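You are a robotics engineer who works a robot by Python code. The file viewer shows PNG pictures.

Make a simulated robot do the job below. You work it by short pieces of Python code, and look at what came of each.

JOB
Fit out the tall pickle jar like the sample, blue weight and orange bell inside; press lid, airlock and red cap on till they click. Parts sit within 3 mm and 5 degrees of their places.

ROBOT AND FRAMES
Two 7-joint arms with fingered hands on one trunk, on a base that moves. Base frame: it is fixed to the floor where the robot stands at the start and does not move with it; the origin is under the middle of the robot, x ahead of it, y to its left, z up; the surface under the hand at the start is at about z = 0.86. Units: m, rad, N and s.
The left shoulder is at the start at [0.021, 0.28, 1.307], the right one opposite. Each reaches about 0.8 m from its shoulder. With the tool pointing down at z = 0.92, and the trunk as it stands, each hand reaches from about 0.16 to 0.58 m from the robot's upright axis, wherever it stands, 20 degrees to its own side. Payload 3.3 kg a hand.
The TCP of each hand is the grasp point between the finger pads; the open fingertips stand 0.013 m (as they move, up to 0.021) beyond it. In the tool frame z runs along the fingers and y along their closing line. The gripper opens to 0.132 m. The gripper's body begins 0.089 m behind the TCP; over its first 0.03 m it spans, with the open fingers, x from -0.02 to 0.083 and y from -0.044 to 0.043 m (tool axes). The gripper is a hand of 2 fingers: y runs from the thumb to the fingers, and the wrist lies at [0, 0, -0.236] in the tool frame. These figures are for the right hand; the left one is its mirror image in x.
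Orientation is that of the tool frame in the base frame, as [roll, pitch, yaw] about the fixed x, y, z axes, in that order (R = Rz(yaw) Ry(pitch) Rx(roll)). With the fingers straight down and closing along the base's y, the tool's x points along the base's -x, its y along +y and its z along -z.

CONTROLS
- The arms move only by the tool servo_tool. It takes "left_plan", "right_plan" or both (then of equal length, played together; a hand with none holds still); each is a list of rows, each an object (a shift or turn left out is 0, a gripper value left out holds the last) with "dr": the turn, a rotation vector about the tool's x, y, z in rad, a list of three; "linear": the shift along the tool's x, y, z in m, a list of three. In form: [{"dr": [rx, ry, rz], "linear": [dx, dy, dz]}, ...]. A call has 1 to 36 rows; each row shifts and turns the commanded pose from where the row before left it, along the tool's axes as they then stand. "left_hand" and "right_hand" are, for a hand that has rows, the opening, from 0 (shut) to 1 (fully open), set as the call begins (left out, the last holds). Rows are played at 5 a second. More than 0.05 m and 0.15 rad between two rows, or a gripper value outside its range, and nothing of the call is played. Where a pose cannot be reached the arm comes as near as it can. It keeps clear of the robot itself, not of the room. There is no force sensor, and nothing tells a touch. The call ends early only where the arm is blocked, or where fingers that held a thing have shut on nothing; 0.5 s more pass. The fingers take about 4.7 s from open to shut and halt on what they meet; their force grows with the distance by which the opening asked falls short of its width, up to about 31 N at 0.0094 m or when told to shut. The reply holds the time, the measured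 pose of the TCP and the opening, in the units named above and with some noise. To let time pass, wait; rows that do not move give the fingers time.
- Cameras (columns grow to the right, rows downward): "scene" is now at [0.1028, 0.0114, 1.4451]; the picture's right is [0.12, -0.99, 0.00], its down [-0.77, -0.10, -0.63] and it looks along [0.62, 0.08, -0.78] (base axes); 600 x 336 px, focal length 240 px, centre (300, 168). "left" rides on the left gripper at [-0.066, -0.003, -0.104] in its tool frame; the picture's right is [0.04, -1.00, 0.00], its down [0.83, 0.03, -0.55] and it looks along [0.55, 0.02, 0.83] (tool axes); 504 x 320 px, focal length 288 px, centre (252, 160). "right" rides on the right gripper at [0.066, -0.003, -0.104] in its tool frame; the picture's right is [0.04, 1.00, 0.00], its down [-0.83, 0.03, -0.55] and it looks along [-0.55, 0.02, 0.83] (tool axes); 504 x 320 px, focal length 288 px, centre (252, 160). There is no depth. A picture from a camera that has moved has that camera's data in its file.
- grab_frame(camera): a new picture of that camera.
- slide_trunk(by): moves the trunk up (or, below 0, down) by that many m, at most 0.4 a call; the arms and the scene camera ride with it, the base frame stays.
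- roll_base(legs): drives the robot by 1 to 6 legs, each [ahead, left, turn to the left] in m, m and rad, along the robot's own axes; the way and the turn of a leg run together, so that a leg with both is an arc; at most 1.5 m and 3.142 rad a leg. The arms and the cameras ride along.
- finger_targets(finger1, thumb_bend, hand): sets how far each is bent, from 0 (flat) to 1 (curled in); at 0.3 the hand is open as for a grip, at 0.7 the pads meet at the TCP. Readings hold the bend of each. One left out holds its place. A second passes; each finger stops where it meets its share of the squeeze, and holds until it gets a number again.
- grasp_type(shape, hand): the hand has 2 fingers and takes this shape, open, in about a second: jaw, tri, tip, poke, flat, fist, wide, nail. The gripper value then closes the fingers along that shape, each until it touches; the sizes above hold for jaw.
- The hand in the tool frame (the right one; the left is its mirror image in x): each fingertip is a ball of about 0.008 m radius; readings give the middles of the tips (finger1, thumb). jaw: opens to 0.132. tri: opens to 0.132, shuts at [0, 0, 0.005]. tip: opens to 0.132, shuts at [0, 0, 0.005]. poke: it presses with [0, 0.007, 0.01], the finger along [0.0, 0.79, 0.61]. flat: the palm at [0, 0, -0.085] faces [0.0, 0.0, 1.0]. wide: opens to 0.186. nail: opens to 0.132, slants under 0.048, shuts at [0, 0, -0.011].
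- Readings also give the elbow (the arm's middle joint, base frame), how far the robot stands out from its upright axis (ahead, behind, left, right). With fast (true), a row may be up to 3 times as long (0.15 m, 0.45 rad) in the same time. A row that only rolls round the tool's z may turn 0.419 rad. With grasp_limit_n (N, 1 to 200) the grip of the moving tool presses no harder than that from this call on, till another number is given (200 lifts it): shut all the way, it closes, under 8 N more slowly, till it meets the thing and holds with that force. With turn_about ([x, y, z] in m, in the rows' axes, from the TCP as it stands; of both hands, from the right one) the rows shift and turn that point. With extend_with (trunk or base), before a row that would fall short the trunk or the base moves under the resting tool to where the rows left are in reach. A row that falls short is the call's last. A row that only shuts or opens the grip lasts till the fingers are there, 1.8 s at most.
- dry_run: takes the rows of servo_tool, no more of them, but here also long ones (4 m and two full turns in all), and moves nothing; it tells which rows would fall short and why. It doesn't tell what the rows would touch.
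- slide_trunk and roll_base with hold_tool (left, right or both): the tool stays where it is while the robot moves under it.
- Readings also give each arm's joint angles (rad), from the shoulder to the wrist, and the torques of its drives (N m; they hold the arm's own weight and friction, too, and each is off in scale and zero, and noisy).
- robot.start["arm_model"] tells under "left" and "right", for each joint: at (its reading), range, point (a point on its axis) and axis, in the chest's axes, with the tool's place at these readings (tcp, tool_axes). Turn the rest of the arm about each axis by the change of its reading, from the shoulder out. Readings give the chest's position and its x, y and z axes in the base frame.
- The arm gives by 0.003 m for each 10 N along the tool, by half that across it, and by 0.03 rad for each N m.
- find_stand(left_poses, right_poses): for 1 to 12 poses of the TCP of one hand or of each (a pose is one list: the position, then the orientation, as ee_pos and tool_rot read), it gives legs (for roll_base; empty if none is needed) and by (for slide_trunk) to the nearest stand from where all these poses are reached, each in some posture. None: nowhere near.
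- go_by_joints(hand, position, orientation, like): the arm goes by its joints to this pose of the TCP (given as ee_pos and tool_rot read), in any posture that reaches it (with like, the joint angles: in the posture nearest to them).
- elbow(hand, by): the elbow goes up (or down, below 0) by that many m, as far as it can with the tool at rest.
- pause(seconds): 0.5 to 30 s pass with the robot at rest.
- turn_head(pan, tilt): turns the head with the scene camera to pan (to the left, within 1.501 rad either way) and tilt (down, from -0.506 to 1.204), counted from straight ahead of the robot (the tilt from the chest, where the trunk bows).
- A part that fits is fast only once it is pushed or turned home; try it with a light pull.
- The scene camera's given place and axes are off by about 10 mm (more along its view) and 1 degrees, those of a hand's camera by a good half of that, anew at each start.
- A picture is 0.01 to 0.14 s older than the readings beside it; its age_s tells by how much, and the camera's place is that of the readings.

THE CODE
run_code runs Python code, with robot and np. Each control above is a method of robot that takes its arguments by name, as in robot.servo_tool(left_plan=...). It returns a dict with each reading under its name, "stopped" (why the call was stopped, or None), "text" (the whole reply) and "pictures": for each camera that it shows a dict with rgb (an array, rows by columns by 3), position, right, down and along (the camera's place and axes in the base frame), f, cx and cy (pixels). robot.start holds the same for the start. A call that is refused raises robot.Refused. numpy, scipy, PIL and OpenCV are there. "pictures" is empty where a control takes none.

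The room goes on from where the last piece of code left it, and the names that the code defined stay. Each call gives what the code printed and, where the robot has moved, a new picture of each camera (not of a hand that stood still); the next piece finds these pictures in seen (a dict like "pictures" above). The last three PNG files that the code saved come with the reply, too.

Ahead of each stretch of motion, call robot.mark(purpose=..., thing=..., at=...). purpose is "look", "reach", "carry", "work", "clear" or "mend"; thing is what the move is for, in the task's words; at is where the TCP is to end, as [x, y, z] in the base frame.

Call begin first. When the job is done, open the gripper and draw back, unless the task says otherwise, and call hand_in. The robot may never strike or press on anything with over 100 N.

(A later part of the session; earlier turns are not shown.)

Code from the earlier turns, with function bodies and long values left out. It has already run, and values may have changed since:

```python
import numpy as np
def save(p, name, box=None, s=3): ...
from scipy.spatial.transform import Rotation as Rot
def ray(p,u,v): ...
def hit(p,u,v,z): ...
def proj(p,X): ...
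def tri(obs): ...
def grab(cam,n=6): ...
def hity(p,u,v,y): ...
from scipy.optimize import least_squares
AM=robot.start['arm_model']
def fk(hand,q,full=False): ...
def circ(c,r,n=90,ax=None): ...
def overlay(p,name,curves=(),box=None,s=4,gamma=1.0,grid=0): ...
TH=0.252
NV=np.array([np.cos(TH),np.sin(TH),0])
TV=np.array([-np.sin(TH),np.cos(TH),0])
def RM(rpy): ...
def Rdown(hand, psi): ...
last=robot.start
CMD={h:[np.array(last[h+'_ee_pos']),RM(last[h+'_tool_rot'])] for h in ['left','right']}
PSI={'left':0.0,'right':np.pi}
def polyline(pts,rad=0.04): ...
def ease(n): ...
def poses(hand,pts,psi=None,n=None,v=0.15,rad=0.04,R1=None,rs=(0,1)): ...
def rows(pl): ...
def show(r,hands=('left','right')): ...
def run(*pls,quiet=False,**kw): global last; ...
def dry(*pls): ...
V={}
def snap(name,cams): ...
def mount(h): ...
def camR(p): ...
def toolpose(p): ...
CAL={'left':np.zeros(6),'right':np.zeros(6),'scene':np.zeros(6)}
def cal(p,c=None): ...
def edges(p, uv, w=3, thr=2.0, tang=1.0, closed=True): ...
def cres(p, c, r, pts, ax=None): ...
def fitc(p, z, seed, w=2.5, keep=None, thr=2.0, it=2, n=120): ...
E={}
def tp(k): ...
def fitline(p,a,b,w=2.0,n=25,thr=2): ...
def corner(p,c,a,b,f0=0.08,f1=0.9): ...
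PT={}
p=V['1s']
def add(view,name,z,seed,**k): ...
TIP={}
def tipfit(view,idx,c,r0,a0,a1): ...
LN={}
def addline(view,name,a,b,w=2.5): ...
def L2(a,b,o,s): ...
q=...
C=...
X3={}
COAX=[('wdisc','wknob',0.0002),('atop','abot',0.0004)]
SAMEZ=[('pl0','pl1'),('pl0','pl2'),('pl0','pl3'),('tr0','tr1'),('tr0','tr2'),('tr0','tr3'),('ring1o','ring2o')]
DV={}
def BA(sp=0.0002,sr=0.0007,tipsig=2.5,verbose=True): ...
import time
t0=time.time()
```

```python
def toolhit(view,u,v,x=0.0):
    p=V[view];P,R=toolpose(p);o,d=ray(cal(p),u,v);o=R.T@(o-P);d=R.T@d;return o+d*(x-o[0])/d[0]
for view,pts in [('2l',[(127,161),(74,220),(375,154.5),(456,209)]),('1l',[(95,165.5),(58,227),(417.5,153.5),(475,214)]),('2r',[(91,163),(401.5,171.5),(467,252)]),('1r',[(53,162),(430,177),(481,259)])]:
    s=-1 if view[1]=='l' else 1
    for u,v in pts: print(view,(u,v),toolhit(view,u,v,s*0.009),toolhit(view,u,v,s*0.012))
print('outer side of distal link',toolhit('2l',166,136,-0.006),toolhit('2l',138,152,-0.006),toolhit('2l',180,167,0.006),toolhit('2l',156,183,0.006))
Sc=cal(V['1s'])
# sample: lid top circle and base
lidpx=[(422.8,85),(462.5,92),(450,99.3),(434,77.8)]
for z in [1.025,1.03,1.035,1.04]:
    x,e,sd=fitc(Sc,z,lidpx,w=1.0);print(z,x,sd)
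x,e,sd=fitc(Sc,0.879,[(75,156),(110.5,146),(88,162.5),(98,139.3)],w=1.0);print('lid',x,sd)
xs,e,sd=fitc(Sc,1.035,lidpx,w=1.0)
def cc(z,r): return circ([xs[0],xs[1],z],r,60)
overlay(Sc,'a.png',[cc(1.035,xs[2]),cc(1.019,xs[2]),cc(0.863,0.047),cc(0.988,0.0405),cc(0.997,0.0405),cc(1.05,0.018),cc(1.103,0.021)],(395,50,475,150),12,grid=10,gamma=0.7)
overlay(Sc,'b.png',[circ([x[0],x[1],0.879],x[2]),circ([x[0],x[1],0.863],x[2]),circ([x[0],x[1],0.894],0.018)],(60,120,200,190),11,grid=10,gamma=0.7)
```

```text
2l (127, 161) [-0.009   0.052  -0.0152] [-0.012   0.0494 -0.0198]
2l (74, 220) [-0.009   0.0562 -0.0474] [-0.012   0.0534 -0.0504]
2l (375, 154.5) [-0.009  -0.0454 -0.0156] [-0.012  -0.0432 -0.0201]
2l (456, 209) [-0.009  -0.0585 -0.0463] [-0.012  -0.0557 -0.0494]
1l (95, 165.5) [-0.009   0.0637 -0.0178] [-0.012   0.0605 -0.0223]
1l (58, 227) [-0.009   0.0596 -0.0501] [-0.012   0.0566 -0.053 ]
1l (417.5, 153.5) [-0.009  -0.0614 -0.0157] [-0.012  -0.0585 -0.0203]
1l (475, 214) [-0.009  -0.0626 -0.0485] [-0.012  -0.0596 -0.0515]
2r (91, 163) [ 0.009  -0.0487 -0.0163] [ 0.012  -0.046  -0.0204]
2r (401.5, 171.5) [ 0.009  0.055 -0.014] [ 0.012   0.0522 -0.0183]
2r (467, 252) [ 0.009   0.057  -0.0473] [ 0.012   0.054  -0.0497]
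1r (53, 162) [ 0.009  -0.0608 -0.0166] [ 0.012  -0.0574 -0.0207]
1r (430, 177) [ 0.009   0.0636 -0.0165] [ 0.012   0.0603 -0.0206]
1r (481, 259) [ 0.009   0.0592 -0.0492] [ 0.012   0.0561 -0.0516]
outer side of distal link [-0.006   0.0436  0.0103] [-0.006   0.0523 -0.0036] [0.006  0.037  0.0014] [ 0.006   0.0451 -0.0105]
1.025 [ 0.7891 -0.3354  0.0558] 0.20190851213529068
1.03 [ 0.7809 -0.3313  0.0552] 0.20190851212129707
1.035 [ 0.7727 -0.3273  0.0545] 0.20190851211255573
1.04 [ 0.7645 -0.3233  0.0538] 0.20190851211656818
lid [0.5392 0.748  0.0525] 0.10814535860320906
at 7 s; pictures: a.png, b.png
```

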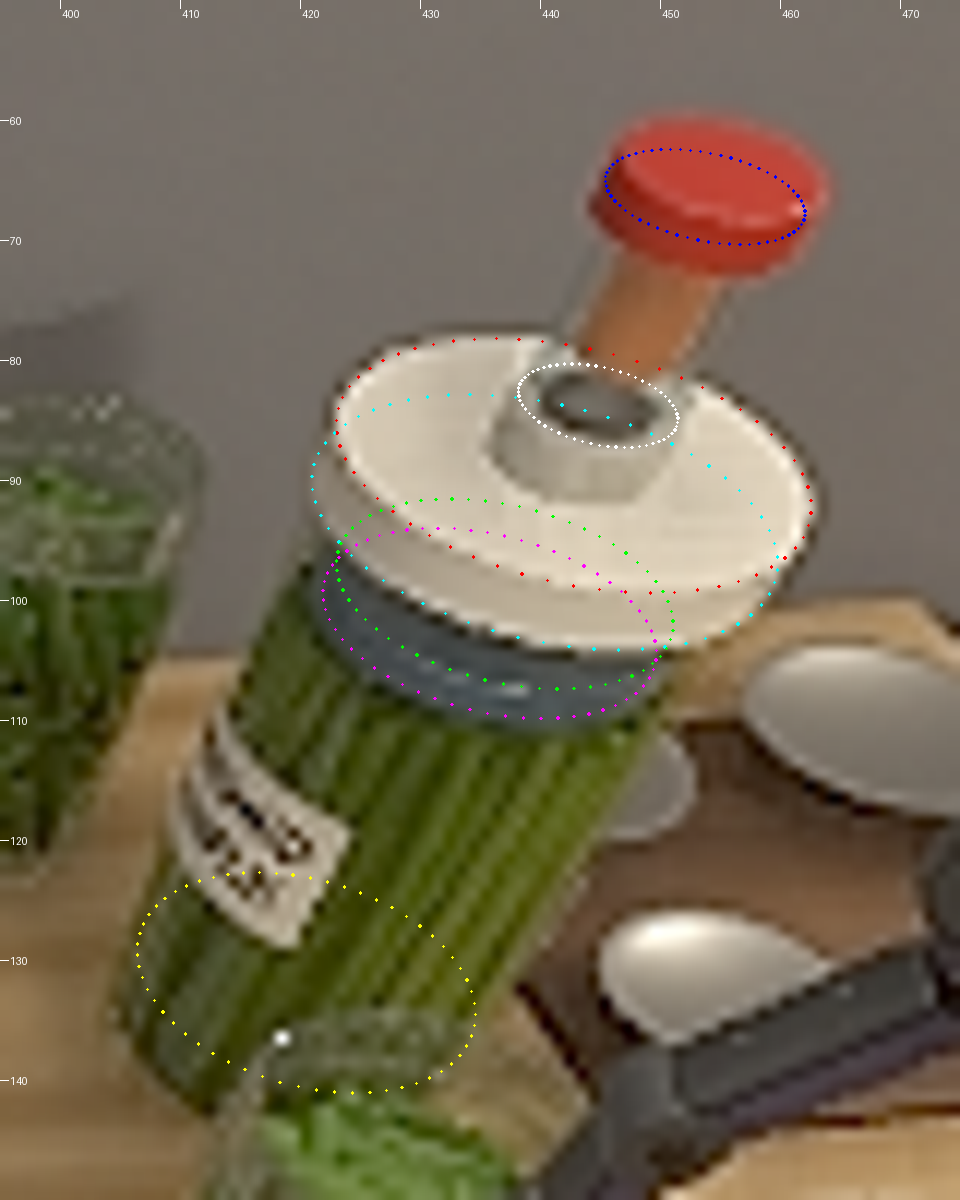

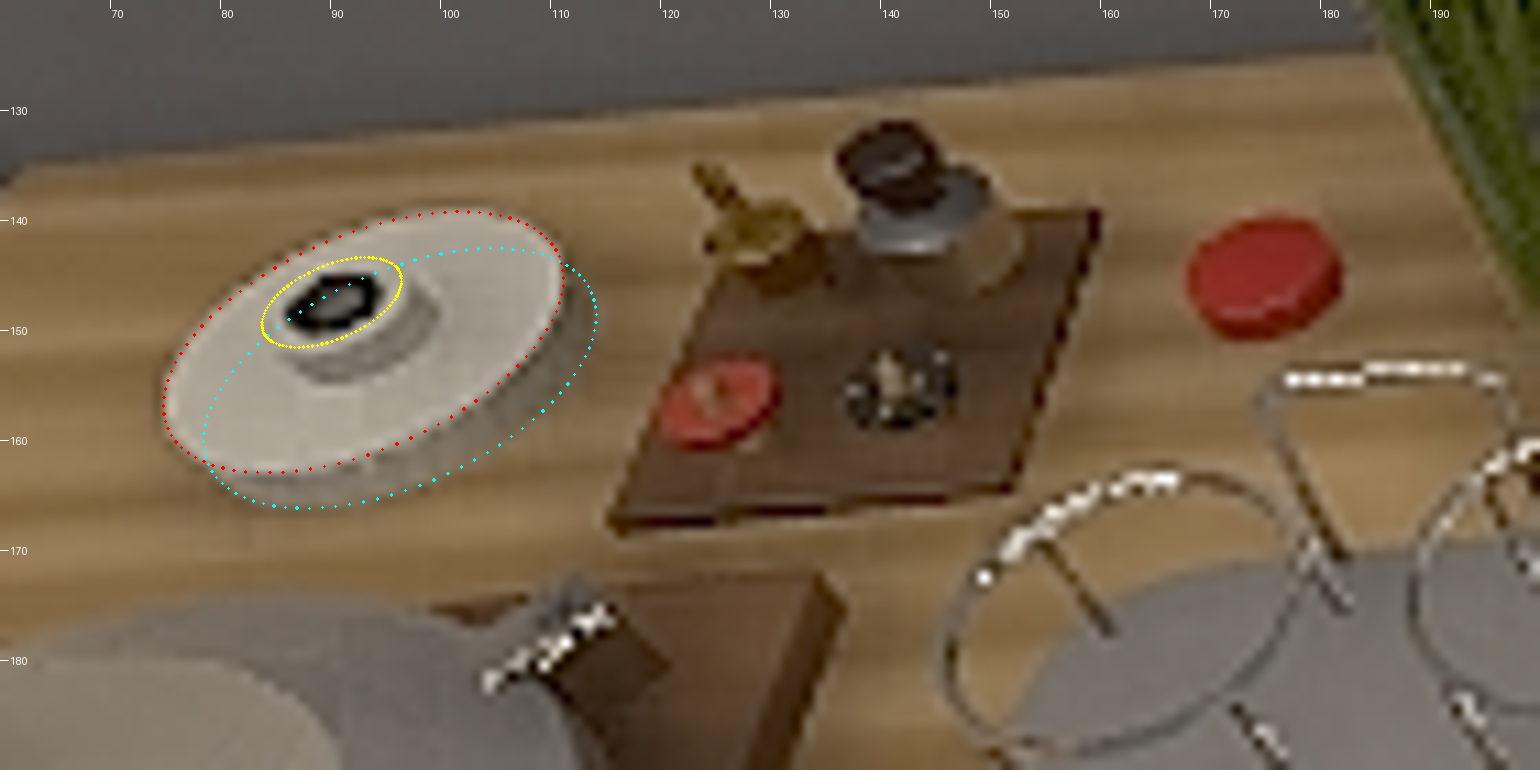

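```python
def sync(h,k=None):
    p=V[k] if k else grab(h,1)
    P,R=toolpose(p);CMD[h]=[P,R];return P,R
sync('left');sync('right')
pL=poses('left',[[0.3747,0.1582,0.91],[0.3747,0.1582,0.8945]],psi=2.5,n=7)
pR=poses('right',[[0.4775,-0.2971,0.955],[0.4775,-0.2971,0.933]],psi=np.pi-0.9,n=7)
r=run(pL,pR,left_hand=0.31,right_hand=0.39)
snap('3',['left','right','scene']);tp('3l');tp('3r')
for k,ns,nm in [('3l',['wdisc','wknob'],'a.png'),('3r',['atop','abot'],'b.png')]:
    overlay(cal(V[k]),nm,[circ(C[n][:3],C[n][3],50) for n in ns],(120,40,400,240),5,grid=10,gamma=0.7)
```

```text
t 8.3 stopped None base [-0.0005, 0.0013, -0.002] chest [0.0078, -0.0001, 1.3078]
  left [0.375, 0.1569, 0.895] [-3.141, -0.004, -0.64] err [ 0.0003 -0.0013  0.0005] [-0.0019 -0.0036  0.0016] gap 0.0393 
    q [1.557, 0.251, -2.012, 1.607, -1.121, -0.042, 0.71] tq [12.51, -0.63, 5.4, -0.55, 0.03, 0.06, 0.16] tips [[0.0002, 0.0281, 0.0049], [0.001, -0.0291, 0.005]] elbow [0.3101, 0.3281, 1.2919]
  right [0.4767, -0.297, 0.9321] [3.141, 0.004, 2.237] err [-0.0008  0.0001 -0.0009] [-0.0028 -0.0029 -0.0046] gap 0.0523 
    q [1.627, 0.429, -2.046, 1.155, -1.164, 0.213, 1.665] tq [19.14, 1.07, 3.89, -2.32, 0.19, -0.07, -0.15] tips [[0.0001, 0.033, 0.0052], [-0.0001, -0.0344, 0.0045]] elbow [0.2935, -0.3784, 1.3109]
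3l tool [0.3772 0.1562 0.8952] err [ 0.0025 -0.002   0.0007] z axis [ 0.0039 -0.0015 -1.    ] rot err [-0.0015 -0.0039  0.0014]
3r tool [ 0.4773 -0.2985  0.9327] err [-0.0002 -0.0014 -0.0003] z axis [ 0.004 -0.004 -1.   ] rot err [-0.004  -0.004  -0.0048]
at 8 s; pictures: scene, right, left, a.png, b.png
```

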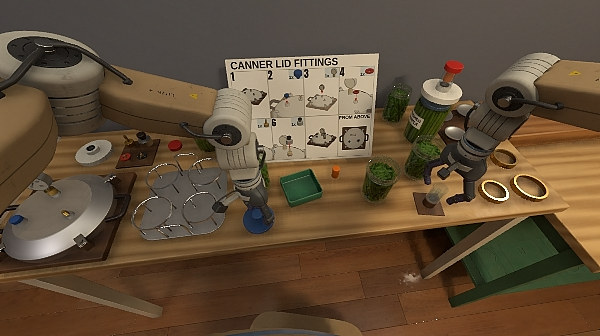

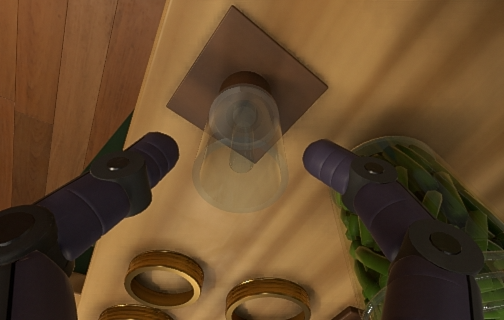

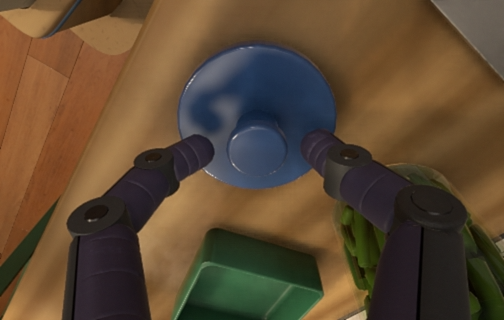

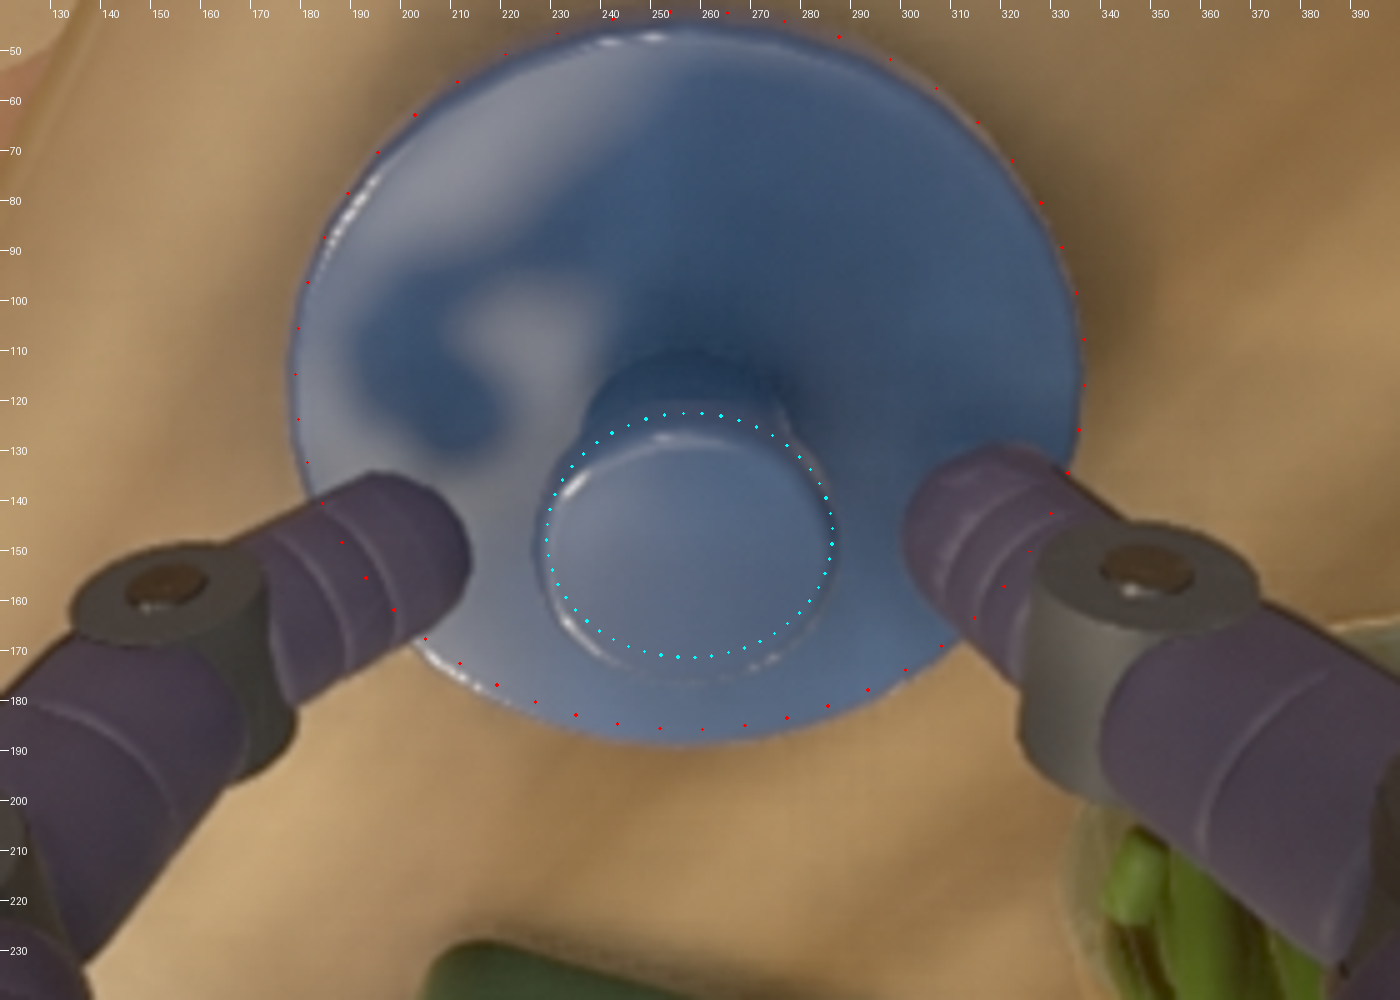

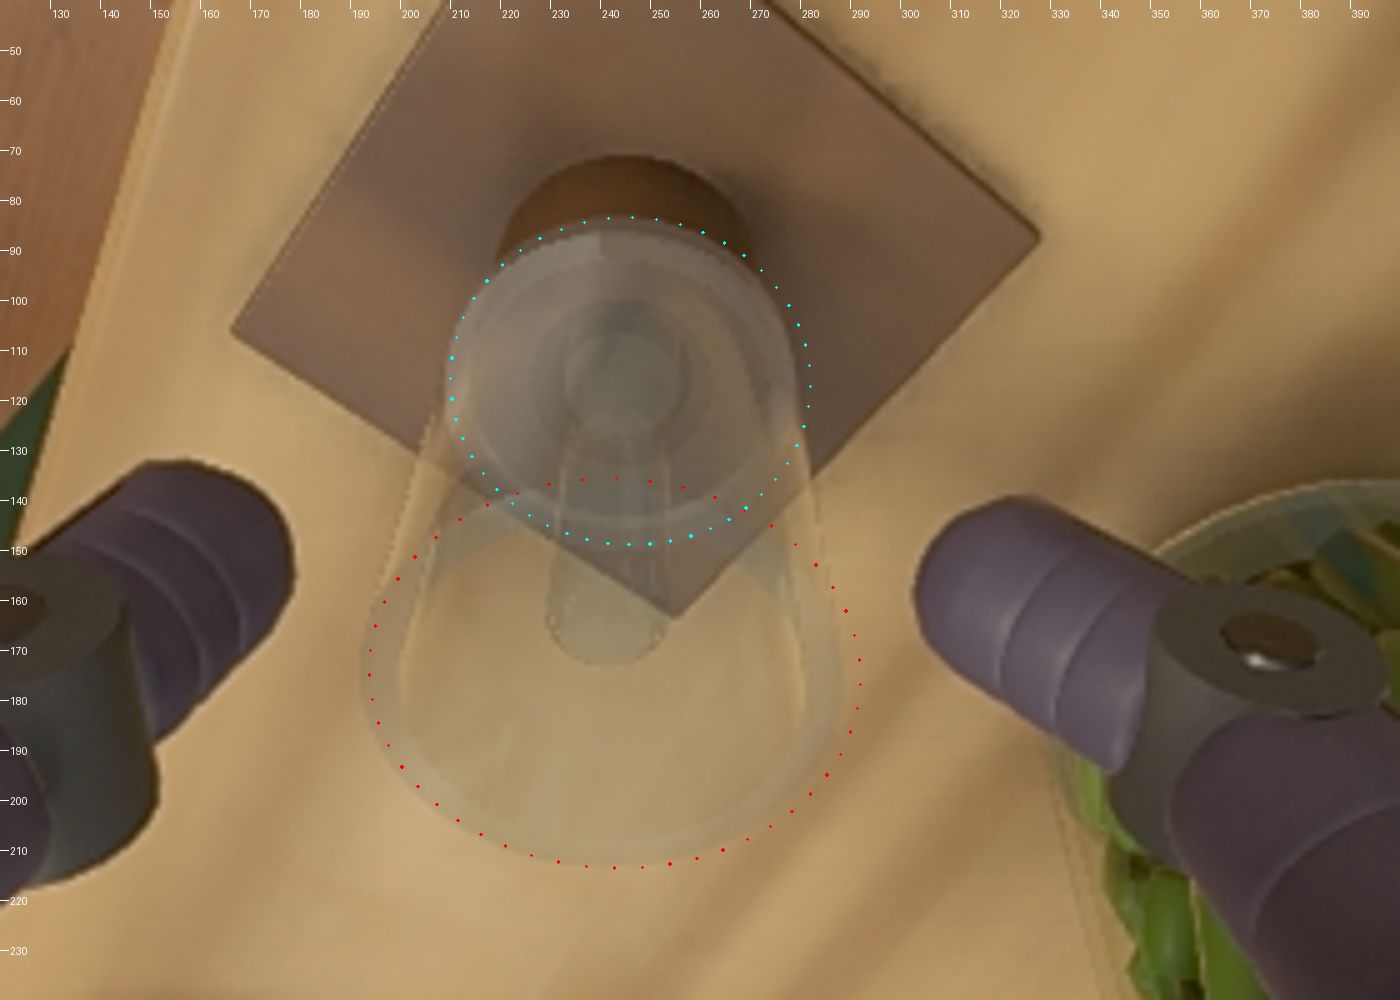

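```python
def fuse(p):
    if p['cam']=='scene' or 'raw' in p: return p
    h=p['cam'];P,R=toolpose(p);p['raw']=(P,R)
    Pe=np.array(p['r'][h+'_ee_pos']);Re=RM(p['r'][h+'_tool_rot'])
    setpose(p,0.8*Pe+0.2*P,Rot.from_matrix([R,Re]).mean().as_matrix());return p
def setpose(p,P,R):
    t,M=mount(p['cam']);p['position']=P+R@t;p['right'],p['down'],p['along']=(R@M).T
for k in V: fuse(V[k])
def snap(name,cams):
    for c in cams:
        p=grab(c,3);p['r']={k:v for k,v in last.items() if k not in('pictures','arm_model')}
        if c!='scene': p['cmd']=[CMD[c][0].copy(),CMD[c][1].copy()]
        V[name+c[0]]=fuse(p)
def cal(p,c=None,dv=None):
    c=CAL[p['cam']] if c is None else c
    R=camR(p);pos=p['position']+R@c[:3];R2=R@Rot.from_rotvec(c[3:6]).as_matrix();q=dict(p)
    if dv is not None:
        P=p['position'] if p['cam']=='scene' else toolpose(p)[0];D=Rot.from_rotvec(dv[3:]).as_matrix();pos=P+dv[:3]+D@(pos-P);R2=D@R2
    q['position']=pos;q['right'],q['down'],q['along']=R2.T;return q
def intool(p):
    q=dict(p);setpose(q,np.zeros(3),np.eye(3));return cal(q)
def BA(sp=0.0005,sr=0.0015,tipsig=2.0,verbose=True):
    cn=sorted({k[1] for k in E});pn=sorted({k[1] for k in PT if not k[1].startswith('c:')});vn=sorted({k[0] for k in list(E)+list(PT)})
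    for n in pn:
        if n not in X3: X3[n]=tri([(cal(V[k[0]]),*PT[k]) for k in PT if k[1]==n])[0]
    cams=['left','right','scene']
    x0=np.concatenate([CAL[c] for c in cams]+[C[n] for n in cn]+[X3[n] for n in pn]+[DV.get(v,np.zeros(6)) for v in vn])
    def unpack(x):
        ca={c:x[6*i:6*i+6] for i,c in enumerate(cams)};o=18
        cc={n:x[o+4*i:o+4*i+4] for i,n in enumerate(cn)};o+=4*len(cn)
        pp={n:x[o+3*i:o+3*i+3] for i,n in enumerate(pn)};o+=3*len(pn)
        return ca,cc,pp,{n:x[o+6*i:o+6*i+6] for i,n in enumerate(vn)}
    memo={}
    def M(key,fn):
        if key not in memo: memo[key]=fn()
        return memo[key]
    def f(x,rep=False):
        ca,cc,pp,dv=unpack(x);K={v:(v,ca[V[v]['cam']].tobytes(),dv[v].tobytes()) for v in vn}
        W={v:M(K[v],lambda:cal(V[v],ca[V[v]['cam']],dv[v])) for v in vn};res=[]
        for (v,n),e in E.items():
            e=e[::max(1,len(e)//25)];r=M((K[v],n,cc[n].tobytes()),lambda:cres(W[v],cc[n][:3],cc[n][3],e));res.append(r/0.3/np.sqrt(len(e)/6))
            if rep and np.sqrt((r**2).mean())>0.45: print(v,n,'rms %.2f'%np.sqrt((r**2).mean()),end='; ')
        for (v,n),uv in PT.items():
            r=proj(W[v],cc[n[2:]][:3] if n.startswith('c:') else pp[n])-uv;res.append(r/0.45)
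            if rep and np.abs(r).max()>0.8: print(v,n,r,end='; ')
        for (v,i),t in TIP.items():
            p=V[v];h=p['cam']
            def g():
                P,R=toolpose(p);tt=np.array(p['r'][h+'_fingertips'][i]);tt[0]=0;return proj(cal(p,ca[h]),P+R@tt)-t[:2]
            r=M((v,i,ca[h].tobytes()),g);res.append(r/tipsig)
            if rep and np.abs(r).max()>1.5: print('tip',v,i,r.round(1),end='; ')
        al={**cc,**pp}
        for a,b,s in COAX: res.append((al[a][:2]-al[b][:2])/s)
        for a,b in SAMEZ: res.append([(al[a][2]-al[b][2])/0.0002])
        for c in cams: res.append(ca[c]/(np.array([.004,.004,.008,.008,.008,.008])*(1.8 if c=='scene' else 1)))
        for v in vn: res.append(dv[v]/np.array([sp]*3+[sr]*3))
        return np.concatenate(res)
    s=least_squares(f,x0,x_scale=1e-3,loss='soft_l1',f_scale=2,max_nfev=25)
    ca,cc,pp,dv=unpack(s.x);sd=unpack(np.sqrt(np.diag(np.linalg.pinv(s.jac.T@s.jac))))
    CAL.update(ca);C.update(cc);X3.update(pp);DV.update(dv)
    if verbose:
        f(s.x,True);print('\ncost',s.cost)
        for c in cams: print(c,ca[c],'+-',sd[0][c])
        for n in cn: print(n,cc[n],'+-',sd[1][n])
DV.clear();TIP.pop(('1l',0))
add('3l','wdisc',0.871,[(177.5,115),(336.5,115),(257,189),(257,46)],w=1.5,keep=lambda u,v:((v>70)&(v<128))|(v>174))
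add('3l','wknob',0.894,[(229,151),(286,151),(257,176),(257,126)],w=1.2,thr=0.8)
add('3r','atop',0.9434,[(192,174),(289,175),(241,213.5),(215,142)],w=1.5,thr=0.8,keep=lambda u,v:v>172)
add('3r','abot',0.895,[(209,117),(279,117),(244,83),(244,149)],w=1.2,thr=0.8)
p=V['3r'];q=[(328,88),(232,6),(166,106),(255,164)]
for i in [2,3]: PT['3r','pl%d'%i]=corner(p,q[i],q[i-1],q[(i+1)%4])
add('3r','ring1o',0.8757,C['ring1o'][[0,1,3]],w=3,keep=lambda u,v:v>290)
tipfit('3l',0,(197,151),17,-100,55);tipfit('3l',1,(318,146),17,150,290)
tipfit('3r',1,(158,152),20,-110,40);tipfit('3r',0,(322,158.5),19,135,290)
BA()
def rel(k,n):
    P,R=toolpose(V[k]);dv=DV.get(k,np.zeros(6));R=Rot.from_rotvec(dv[3:]).as_matrix()@R;return R.T@(np.array(C[n][:3])-P-dv[:3])
for k,n in [('3l','wknob'),('3l','wdisc'),('3r','atop'),('3r','abot')]: print(k,n,rel(k,n))
print(DV,X3['pl0'])
```

```text
3l wdisc [0.3743 0.1575 0.0406] 52 0.29
3l wknob [0.3745 0.1571 0.0131] 102 0.42
3r atop [ 0.4762 -0.2964  0.0174] 58 0.1
3r abot [ 0.4759 -0.2962  0.0178] 61 0.35
3r ring1o [ 0.5363 -0.484   0.0337] 56 0.19
3l 0 [196.9761 151.7025  16.7456] 0.25 [0.0002, 0.0281, 0.0049]
3l 1 [319.029  147.608   17.9297] 0.19 [0.001, -0.0291, 0.005]
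3r 1 [157.2845 153.2438  20.0719] 0.25 [-0.0001, -0.0344, 0.0045]
3r 0 [322.9308 159.1672  19.1728] 0.25 [0.0001, 0.033, 0.0052]
1l wdisc rms 0.50; 1l wknob rms 0.51; 2l wknob rms 0.48; 2l tr2 [ 0.0036 -0.8542]; tip 1l 1 [2.1 0.6]; tip 0l 0 [ 0.  -1.6]; tip 1r 1 [-2.3 -0.5]; tip 0r 0 [ 2.6 -1.1]; 
cost 95.88846941800419
left [-0.0006 -0.0003 -0.0068  0.0022 -0.0107 -0.0028] +- [0.0006 0.0006 0.0008 0.0033 0.0031 0.0034]
right [ 0.0044 -0.0042  0.0092 -0.0059 -0.0033 -0.0031] +- [0.0005 0.0005 0.0006 0.0029 0.0028 0.0024]
scene [ 0.0008  0.0017 -0.0038 -0.0096 -0.0065  0.0069] +- [0.0034 0.0045 0.0022 0.0068 0.0048 0.0024]
abot [ 0.4765 -0.2973  0.893   0.0181] +- [0.0005 0.0005 0.0011 0.0001]
atop [ 0.4766 -0.2974  0.9423  0.0178] +- [0.0005 0.0005 0.0009 0.0001]
belltop [ 0.5479 -0.0383  0.8932  0.0107] +- [0.0011 0.0007 0.001  0.0001]
ring1o [ 0.5352 -0.4851  0.8746  0.0342] +- [0.0009 0.0014 0.0015 0.0002]
ring2o [ 0.6408 -0.4577  0.8746  0.0424] +- [0.0014 0.0013 0.0015 0.0003]
wdisc [0.3747 0.1586 0.8727 0.04  ] +- [0.0005 0.0005 0.0012 0.0002]
wknob [0.3746 0.1584 0.896  0.0128] +- [0.0005 0.0005 0.0011 0.0001]
3l wknob [-0.0021 -0.0004 -0.0008]
3l wdisc [-0.0023 -0.0006  0.0225]
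3r atop [ 0.0001 -0.0002 -0.0101]
3r abot [ 0.0004 -0.0003  0.0391]
{'0r': array([ 0.0006,  0.0004, -0.0002,  0.0007, -0.0004, -0.    ]), '1l': array([-0.0002, -0.0002,  0.0004, -0.0001,  0.0004,  0.0004]), '1r': array([-0.0003,  0.0003,  0.0002,  0.0002, -0.0008,  0.0004]), '1s': array([-0.    , -0.    , -0.    ,  0.0001,  0.0001, -0.    ]), '2l': array([-0.0006,  0.    , -0.0005,  0.0002,  0.0004, -0.0005]), '2r': array([-0.    , -0.0006,  0.0001, -0.0011,  0.0013,  0.    ]), '3l': array([ 0.0006,  0.    ,  0.0002, -0.0001, -0.0001, -0.    ]), '3r': array([ 0.    , -0.0001, -0.0001,  0.001 ,  0.0002, -0.0004])} [ 0.5093 -0.2605  0.8637]
at 8 s; pictures: none, as the robot has not moved
```

```python
def sync(h,k):
    P,R=toolpose(V[k]);dv=DV.get(k,np.zeros(6));CMD[h]=[P+dv[:3],Rot.from_rotvec(dv[3:]).as_matrix()@R]
sync('left','3l');sync('right','3r')
def hold(h,n,d=(0,0,0)):
    p,R=CMD[h];return dict(hand=h,poses=[(p+np.array(d,float),R)]*n,psi=PSI[h])
r=run(hold('left',5,CMD['left'][1]@np.array([-0.0021,0,-0.0011])),hold('right',5),left_hand=0.0,right_hand=0.0,grasp_limit_n=12)
snap('4',['left','right','scene'])
def fit3(p,c,r,ax=(0,0,1),w=3,keep=None,thr=1.5,free_ax=False,n=150):
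    # circle of known radius: centre (and tilt) free
    ax=np.array(ax,float);x=np.r_[c,ax[0]/ax[2],ax[1]/ax[2]]
    for k in range(3):
        e=edges(p,proj(p,circ(x[:3],r,n,[x[3],x[4],1])),w if k==0 else min(w,1.3),thr);e=e[~np.isnan(e[:,0])]
        if keep is not None: e=e[keep(e[:,0],e[:,1])]
        s=least_squares(lambda y:np.r_[cres(p,y[:3],r,e,[y[3],y[4],1]),(y[3:]-ax[:2]/ax[2])*(1 if free_ax else 1e4)],x,loss='soft_l1',f_scale=0.3,x_scale=[1e-3]*3+[1e-2]*2);x=s.x
    return x,e[:,:2],float(s.fun[:-2].std())
kw=lambda u,v:((v>70)&(v<128))|(v>174)
for k in ['3l','4l']:
    x,e,sd=fit3(intool(V[k]),[-0.001,-0.0006,0.023],0.040,keep=kw,w=4,free_ax=True);print(k,x,sd)
overlay(V['4l'],'a.png',[e],(120,30,400,240),5,grid=10,gamma=0.7)
for k in ['3r','4r']:
    x,e,sd=fit3(intool(V[k]),rel('3r','atop'),0.0178,keep=lambda u,v:v>180,thr=0.8);print(k,x,sd)
    x,e2,sd=fit3(intool(V[k]),rel('3r','abot'),0.0181,w=1.5,thr=0.8);print(k,x,sd)
overlay(V['4r'],'b.png',[e,e2],(120,40,400,240),5,grid=10,gamma=0.7)
```

```text
t 9.8 stopped None base [-0.0005, 0.0013, -0.002] chest [0.0079, 0.0, 1.3077]
  left [0.374, 0.159, 0.8954] [-3.141, -0.004, -0.64] err [-0.0004  0.0009 -0.0009] [-0.0001  0.0003  0.0001] gap 0.0208 
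    q [1.559, 0.26, -2.011, 1.623, -1.124, -0.047, 0.717] tq [13.19, -0.54, 6.04, -0.12, -0.04, 0.02, 0.21] tips [[0.0004, 0.0186, 0.0052], [0.0002, -0.017, 0.0038]] elbow [0.3081, 0.3303, 1.2914]
  right [0.4769, -0.2972, 0.9322] [3.141, 0.004, 2.237] err [0.     0.0002 0.0001] [-0.0004  0.0003  0.0006] gap 0.0318 
    q [1.628, 0.429, -2.046, 1.155, -1.164, 0.213, 1.665] tq [18.82, 1.22, 3.74, -2.67, 0.17, -0.06, -0.2] tips [[0.0006, 0.023, 0.0047], [0.0001, -0.0233, 0.0043]] elbow [0.2978, -0.3785, 1.3078]
3l [-0.0028 -0.001   0.0232  0.0311  0.0297] 0.3003263192289562
4l [ 0.0005 -0.0001  0.0227  0.0091 -0.0032] 0.3105839251534552
3r [-0.0004 -0.0002 -0.0096  0.      0.    ] 0.17091052613757765
3r [ 0.0014 -0.0002  0.0364 -0.      0.    ] 0.5241723753101805
4r [ 0.0001  0.0001 -0.0101  0.     -0.    ] 0.20712635213640265
4r [ 0.0015  0.0001  0.0362 -0.      0.    ] 0.5501359272590761
at 10 s; pictures: scene, right, left, a.png, b.png
```

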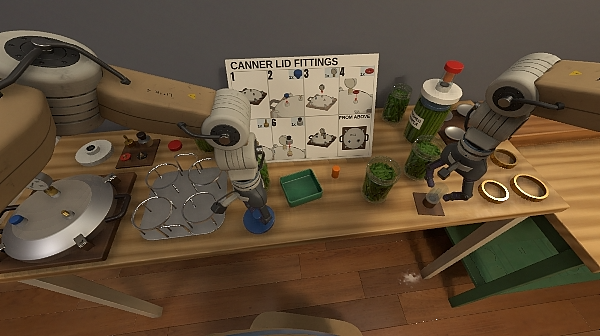

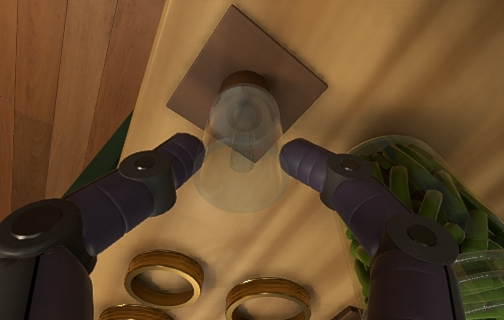

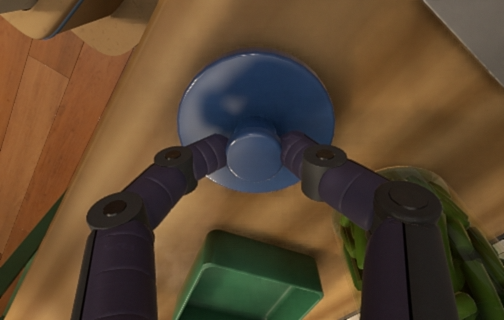

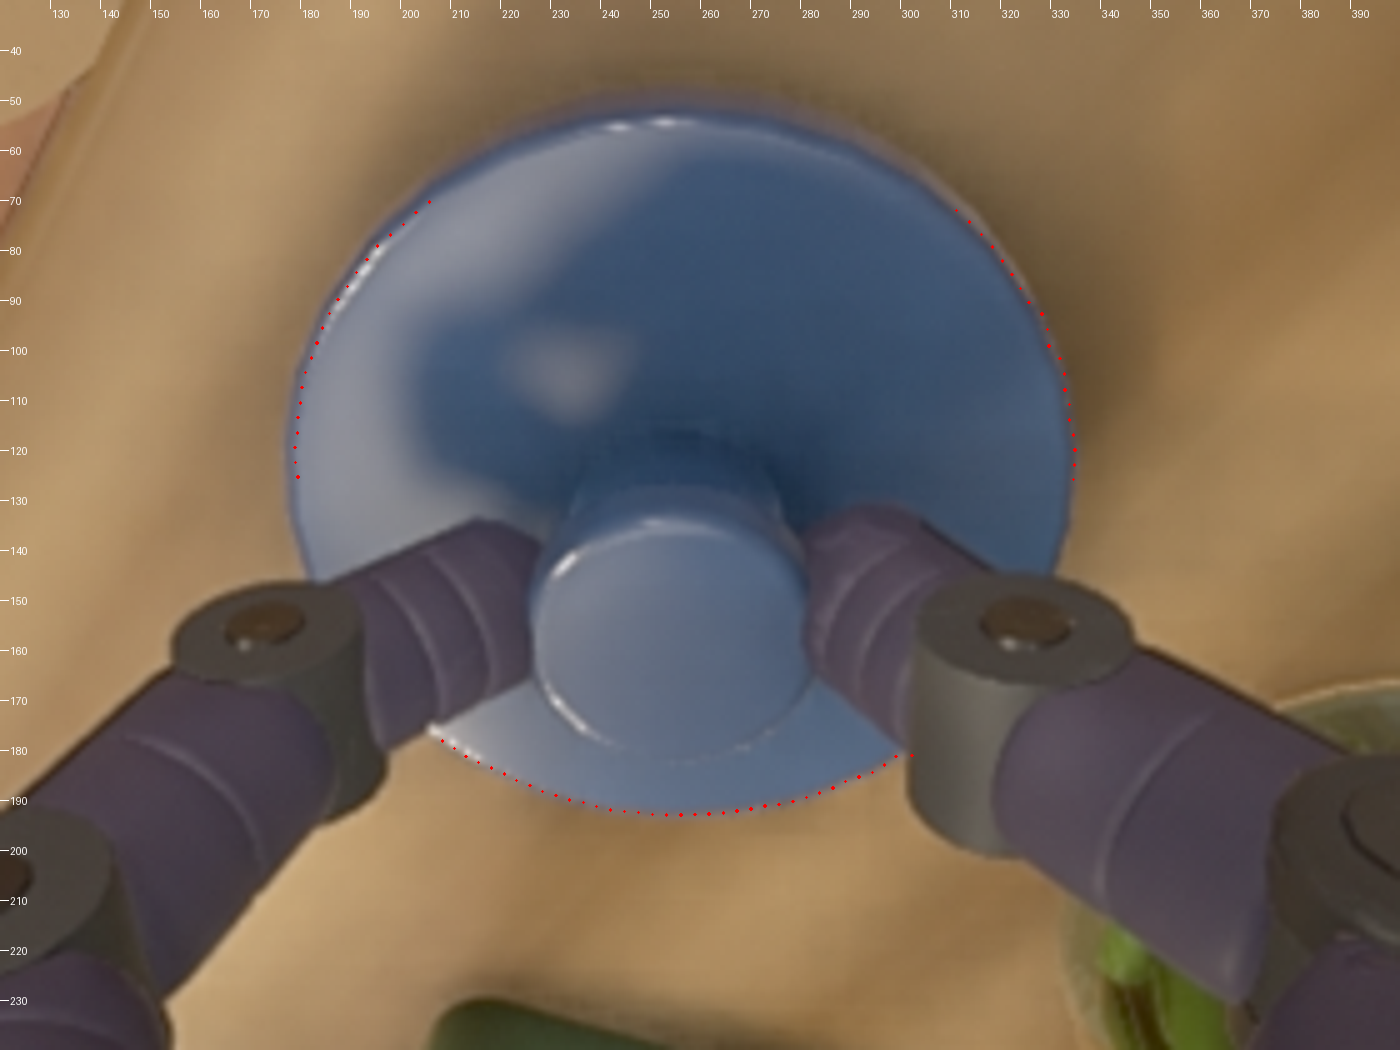

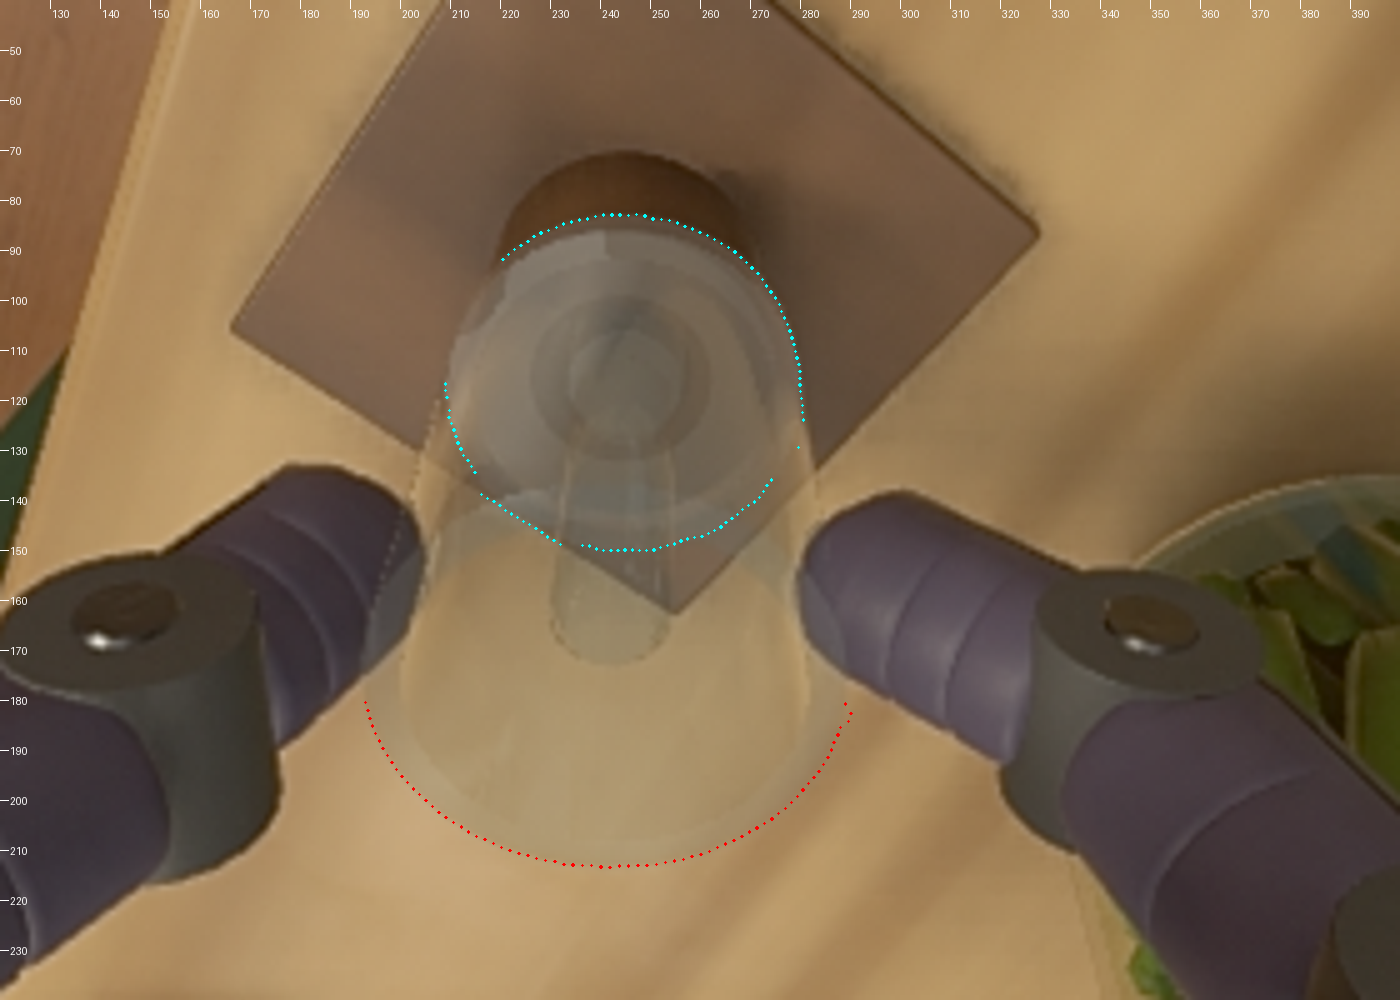

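```python
Sc=cal(V['0s']);S1=cal(V['1s']);S3=cal(V['3s'])
def nt(X): return np.array([X@NV,X@TV,X[2]])
def wt(n,t,z=0): return n*NV+t*TV+np.array([0,0,z])
a,b=hit(Sc,241.5,163.5,0.862),hit(Sc,371.7,156,0.862);print('sign bottom',nt(a),nt(b))
for z in [1.15,1.16,1.17]: print(nt(hit(Sc,225,58.5,z)),nt(hit(Sc,379,53,z)))
print('edge',nt(hit(Sc,0,273,0.862)),nt(hit(Sc,300,238.5,0.862)),nt(hit(Sc,569,206,0.862)),'back',nt(hit(Sc,62,135,0.862)),nt(hit(Sc,472,100,0.862)))
print('legs',nt(hit(Sc,158,314,0)),nt(hit(Sc,424,276,0)))
print('gauge base',nt(hit(Sc,53,192,0.94)),'top',nt(hit(Sc,32,170,1.02)))
for z in [1.035,1.04,1.045,1.05]:
    x,e,sd=fitc(Sc,z,[(196.2,86),(210,92.5),(179,93.5),(203,102)],w=1,thr=0.7,keep=lambda u,v:(v<96)&(u>179));print(z,x,nt(np.r_[x[:2],z]))
x,e,sd=fitc(Sc,1.042,[(196.2,86),(210,92.5),(179,93.5),(203,102)],w=1,thr=0.7,keep=lambda u,v:(v<96)&(u>179))
JAR=x[:2]
def torobot(X,st):
    c,s=np.cos(st[2]),np.sin(st[2]);d=np.array(X[:2])-st[:2];return np.array([c*d[0]+s*d[1],-s*d[0]+c*d[1],X[2]])
B=np.r_[wt(0.165,0.14)[:2],TH-0.45];Cs=np.r_[wt(0.165,0.33)[:2],TH+0.52]
print(B,Cs)
def drypts(h,lst,st):
    pl=dict(hand=h,poses=[(torobot(X,st),Rdown(h,ps-st[2])) for X,ps in lst]);print([p[0] for p in pl['poses']]);dry(pl)
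drypts('left',[([*JAR,1.14],2.3),([*JAR,1.03],2.3),([*JAR,1.12],2.3),([0.539,0.748,1.05],2.3),([0.539,0.748,0.89],2.3)],B)
drypts('right',[([*JAR,1.17],2.9),([*JAR,1.09],2.9),([*JAR,1.17],2.9),([0.548,-0.038,1.1],2.6),([0.548,-0.038,0.89],2.6),([0.548,-0.038,1.1],2.6),([0.61,0.5,1.1],2.0),([0.61,0.5,0.875],2.0)],Cs)
overlay(cal(V['2s']),'a.png',[circ([*JAR,1.042],x[2]),circ([*JAR,0.862],x[2])],(150,70,250,170),10,gamma=0.7)
```

```text
sign bottom [0.6036 0.112  0.862 ] [ 0.5779 -0.3051  0.862 ]
[0.7041 0.0978 1.15  ] [ 0.675  -0.2888  1.15  ]
[0.6837 0.094  1.16  ] [ 0.6556 -0.2796  1.16  ]
[0.6634 0.0902 1.17  ] [ 0.6362 -0.2704  1.17  ]
edge [0.345  0.6651 0.862 ] [ 0.335  -0.0401  0.862 ] [ 0.3289 -0.7804  0.862 ] back [0.8229 0.7463 0.862 ] [ 0.8095 -0.7906  0.862 ]
legs [0.377  0.7093 0.    ] [ 0.3732 -0.7429  0.    ]
gauge base [0.5068 0.5664 0.94  ] top [0.5132 0.5533 1.02  ]
1.035 [0.6522 0.3956 0.0501] [0.7302 0.2205 1.035 ]
1.04 [0.6455 0.391  0.0495] [0.7226 0.2177 1.04  ]
1.045 [0.6388 0.3863 0.0489] [0.7149 0.2148 1.045 ]
1.05 [0.6321 0.3816 0.0483] [0.7072 0.2119 1.05  ]
[ 0.1249  0.1767 -0.198 ] [0.0775 0.3607 0.772 ]
[array([0.466 , 0.3101, 1.14  ]), array([0.466 , 0.3101, 1.03  ]), array([0.466 , 0.3101, 1.12  ]), array([0.2937, 0.6416, 1.05  ]), array([0.2937, 0.6416, 0.89  ])]
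left hand would fall short: row 4 (row 4: joint 3, 5 at its end (1 is at the shoulder); short by 0.036 m and 0.0 rad; another posture of the arm reaches the last pose; with extend_with the robot looks for a place from which the rows are in reach)
left fingertips at the last pose, as now bent (base frame): [[0.285, 0.629, 0.887], [0.306, 0.656, 0.888]]
[array([ 0.4248, -0.374 ,  1.17  ]), array([ 0.4248, -0.374 ,  1.09  ]), array([ 0.4248, -0.374 ,  1.17  ]), array([ 0.059 , -0.6139,  1.1   ]), array([ 0.059 , -0.6139,  0.89  ]), array([ 0.059 , -0.6139,  1.1   ]), array([ 0.4787, -0.2717,  1.1   ]), array([ 0.4787, -0.2717,  0.875 ])]
right hand would fall short: row 4, 5, 6, 7 (row 4: joint 3, 5 at its end (1 is at the shoulder); short by 0.304 m and 0.192 rad; another posture of the arm reaches the last pose; with extend_with the robot looks for a place from which the rows are in reach)
right fingertips at the last pose, as now bent (base frame): [[0.501, -0.279, 0.87], [0.457, -0.264, 0.871]]
at 10 s; pictures: scene, a.png
```

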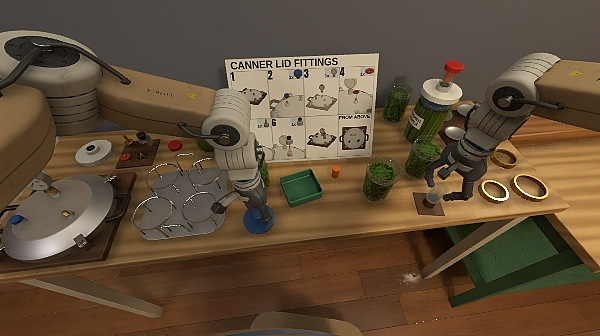

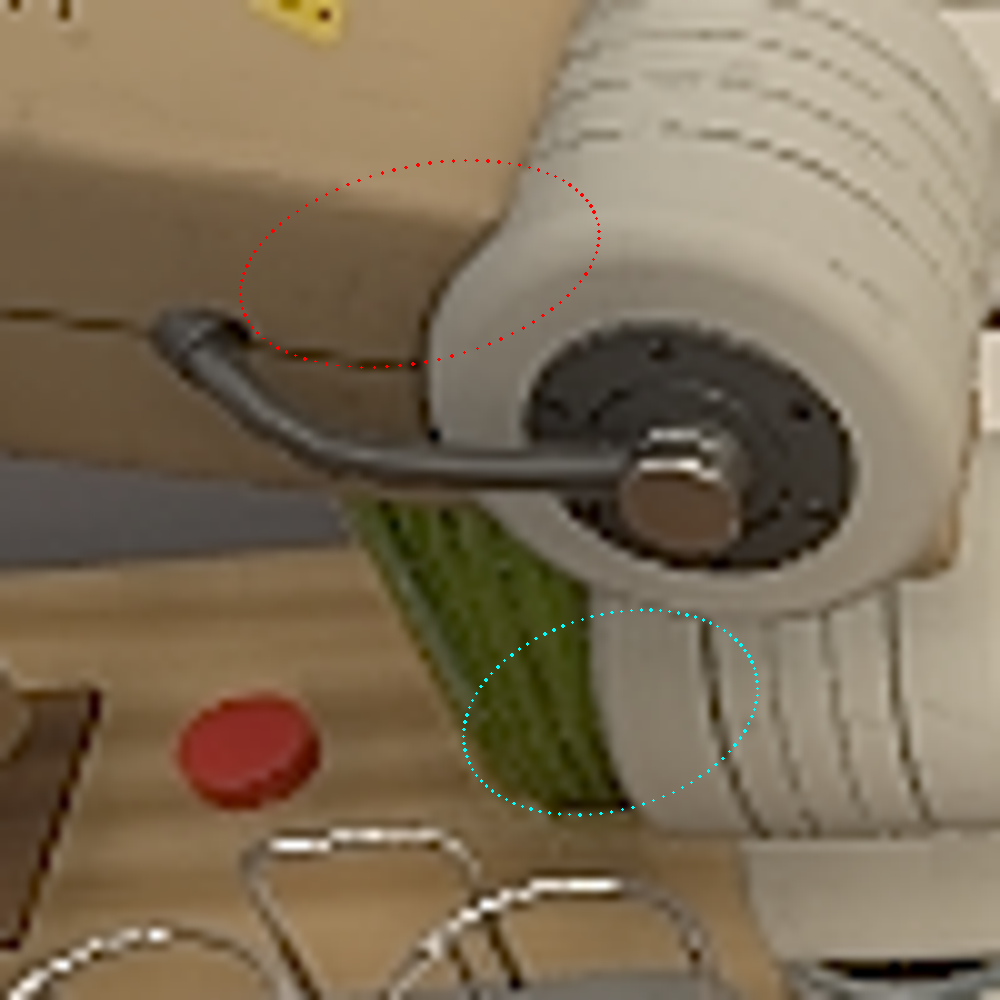

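```python
from scipy.optimize import minimize
def rodr(a,t):
    K=np.array([[0,-a[2],a[1]],[a[2],0,-a[0]],[-a[1],a[0],0]]);return np.eye(3)+np.sin(t)*K+(1-np.cos(t))*K@K
AMn={h:dict(p=np.array(AM[h]['point']),a=np.array(AM[h]['axis'])/np.linalg.norm(AM[h]['axis'],axis=1)[:,None],at=np.array(AM[h]['at']),rg=np.array(AM[h]['range']),tcp=np.array(AM[h]['tcp']),R=np.array(AM[h]['tool_axes']).T) for h in AM}
def fkj(h,q):
    m=AMn[h];R=np.eye(3);t=np.zeros(3);pts=[];ax=[]
    for i in range(7):
        p=m['p'][i];pts.append(R@p+t);ax.append(R@m['a'][i]);Ri=rodr(m['a'][i],q[i]-m['at'][i]);t=t+R@(p-Ri@p);R=R@Ri
    P=R@m['tcp']+t;pts=np.array(pts);ax=np.array(ax)
    return P,R@m['R'],np.r_[np.cross(ax,P-pts).T,ax.T],pts
def margin(h,X,zc,tilt=(0,0)):
    X=np.array(X)-[0.007,0,zc];rg=AMn[h]['rg'].copy();rg[3,0]=0.3
    def eq(x):
        P,R,J,_=fkj(h,np.r_[x[:6],0]);return np.r_[(P-X)*3,R[:2,2]-tilt]
    def eqj(x):
        P,R,J,_=fkj(h,np.r_[x[:6],0]);return np.c_[np.r_[J[:3,:6]*3,np.cross(J[3:,:6].T,R[:,2]).T[:2]],np.zeros(5)]
    A=np.r_[np.c_[np.eye(6),-np.ones(6)],np.c_[-np.eye(6),-np.ones(6)]];b=np.r_[-rg[:6,0],rg[:6,1]]
    s=minimize(lambda x:-x[6],[1.8,0.4,-2.05,1.3,-1.2,0.3,0.1],jac=lambda x:np.r_[np.zeros(6),-1],method='SLSQP',constraints=[dict(type='eq',fun=eq,jac=eqj),dict(type='ineq',fun=lambda x:A@x+b,jac=lambda x:A)],options=dict(maxiter=25,ftol=1e-3))
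    return (s.x[6] if np.abs(eq(s.x)).max()<3e-3 else -1),s.x[:6]
t0=time.time()
ys=[0.1,0.2,0.3,0.4,0.5,0.6,0.7]
for dz in [-0.14,-0.22,-0.3,-0.42,-0.52]:
    print('TCP z - shoulder z',dz,' y:',ys)
    for x in [0.05,0.15,0.25,0.35,0.42,0.48,0.53]:
        print('  x',x,np.round([margin('left',[x,y,1.307+dz],1.307)[0] for y in ys],2))
print(time.time()-t0)
```

```text
TCP z - shoulder z -0.14  y: [0.1, 0.2, 0.3, 0.4, 0.5, 0.6, 0.7]
  x 0.05 [-1.   -0.42 -1.02 -1.92  0.01 -1.   -1.13]
  x 0.15 [  0.03  -0.19  -0.29  -0.3   -0.91 -17.5   -0.5 ]
  x 0.25 [ 0.35  0.13  0.07  0.02 -0.23 -0.31 -0.54]
  x 0.35 [ 0.48  0.4   0.27  0.11 -0.03 -0.12 -0.9 ]
  x 0.42 [ 0.36  0.33  0.23  0.12 -0.   -0.67 -1.  ]
  x 0.48 [ 0.12  0.22  0.16  0.04 -0.49 -1.   -1.  ]
  x 0.53 [-0.34 -0.24 -0.28 -0.49 -0.68 -1.   -1.  ]
TCP z - shoulder z -0.22  y: [0.1, 0.2, 0.3, 0.4, 0.5, 0.6, 0.7]
  x 0.05 [  -1.9    -0.58   -1.    -10.82 -133.61  -54.03 -343.84]
  x 0.15 [-1.   -0.29 -0.38 -0.35  0.11 -2.57  0.13]
  x 0.25 [ 0.28  0.04 -0.02  0.07 -0.2  -0.28 -0.37]
  x 0.35 [ 0.49  0.42  0.31  0.18  0.07  0.03 -0.59]
  x 0.42 [ 0.4   0.37  0.3   0.21  0.13 -0.23 -1.  ]
  x 0.48 [ 0.23  0.31  0.26  0.19 -0.09 -0.58 -1.  ]
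  x 0.53 [-0.24  0.    0.04 -0.23 -0.57 -1.   -1.  ]
TCP z - shoulder z -0.3  y: [0.1, 0.2, 0.3, 0.4, 0.5, 0.6, 0.7]
  x 0.05 [-2.56 -0.77 -0.59 -0.95 -4.85 -1.   -1.  ]
  x 0.15 [ -1.   -19.31  -0.42  -1.    -3.26  -3.23 -64.17]
  x 0.25 [ 0.31  0.08  0.02  0.16 -0.04 -0.13  0.08]
  x 0.35 [ 0.47  0.42  0.35  0.27  0.2   0.18 -0.3 ]
  x 0.42 [ 0.41  0.4   0.35  0.3   0.25  0.1  -1.  ]
  x 0.48 [ 0.25  0.36  0.33  0.29  0.19 -0.55 -1.  ]
  x 0.53 [-0.24  0.13  0.22 -0.06 -1.   -1.   -1.  ]
TCP z - shoulder z -0.42  y: [0.1, 0.2, 0.3, 0.4, 0.5, 0.6, 0.7]
  x 0.05 [   -1.      -1.   -1388.49    -1.      -3.1     -7.7    -42.23]
  x 0.15 [ 0.25 -0.71 -0.04  0.11  0.36  0.74  0.84]
  x 0.25 [0.42 0.34 0.29 0.4  0.42 0.44 0.47]
  x 0.35 [ 0.44  0.44  0.43  0.44  0.44  0.44 -1.  ]
  x 0.42 [ 0.38  0.44  0.44  0.44  0.44  0.03 -1.  ]
  x 0.48 [ 0.15  0.41  0.42  0.41  0.02 -1.   -1.  ]
  x 0.53 [-1.   -0.19 -0.05 -0.26 -1.   -1.   -1.  ]
TCP z - shoulder z -0.52  y: [0.1, 0.2, 0.3, 0.4, 0.5, 0.6, 0.7]
  x 0.05 [  -1.   -127.75   -1.     -4.42    0.56    0.17   -1.  ]
  x 0.15 [-0.99  0.39  0.36 -1.    0.7   0.93  0.6 ]
  x 0.25 [0.44 0.48 0.55 0.64 0.7  0.73 0.15]
  x 0.35 [ 0.42  0.51  0.55  0.59  0.62  0.3  -1.  ]
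  x 0.42 [ 0.24  0.51  0.54  0.56  0.3  -1.   -1.  ]
  x 0.48 [-1.   -0.    0.18 -0.05 -1.   -1.   -1.  ]
  x 0.53 [-1 -1 -1 -1 -1 -1 -1]
1.9935393333435059
at 10 s; pictures: none, as the robot has not moved
```

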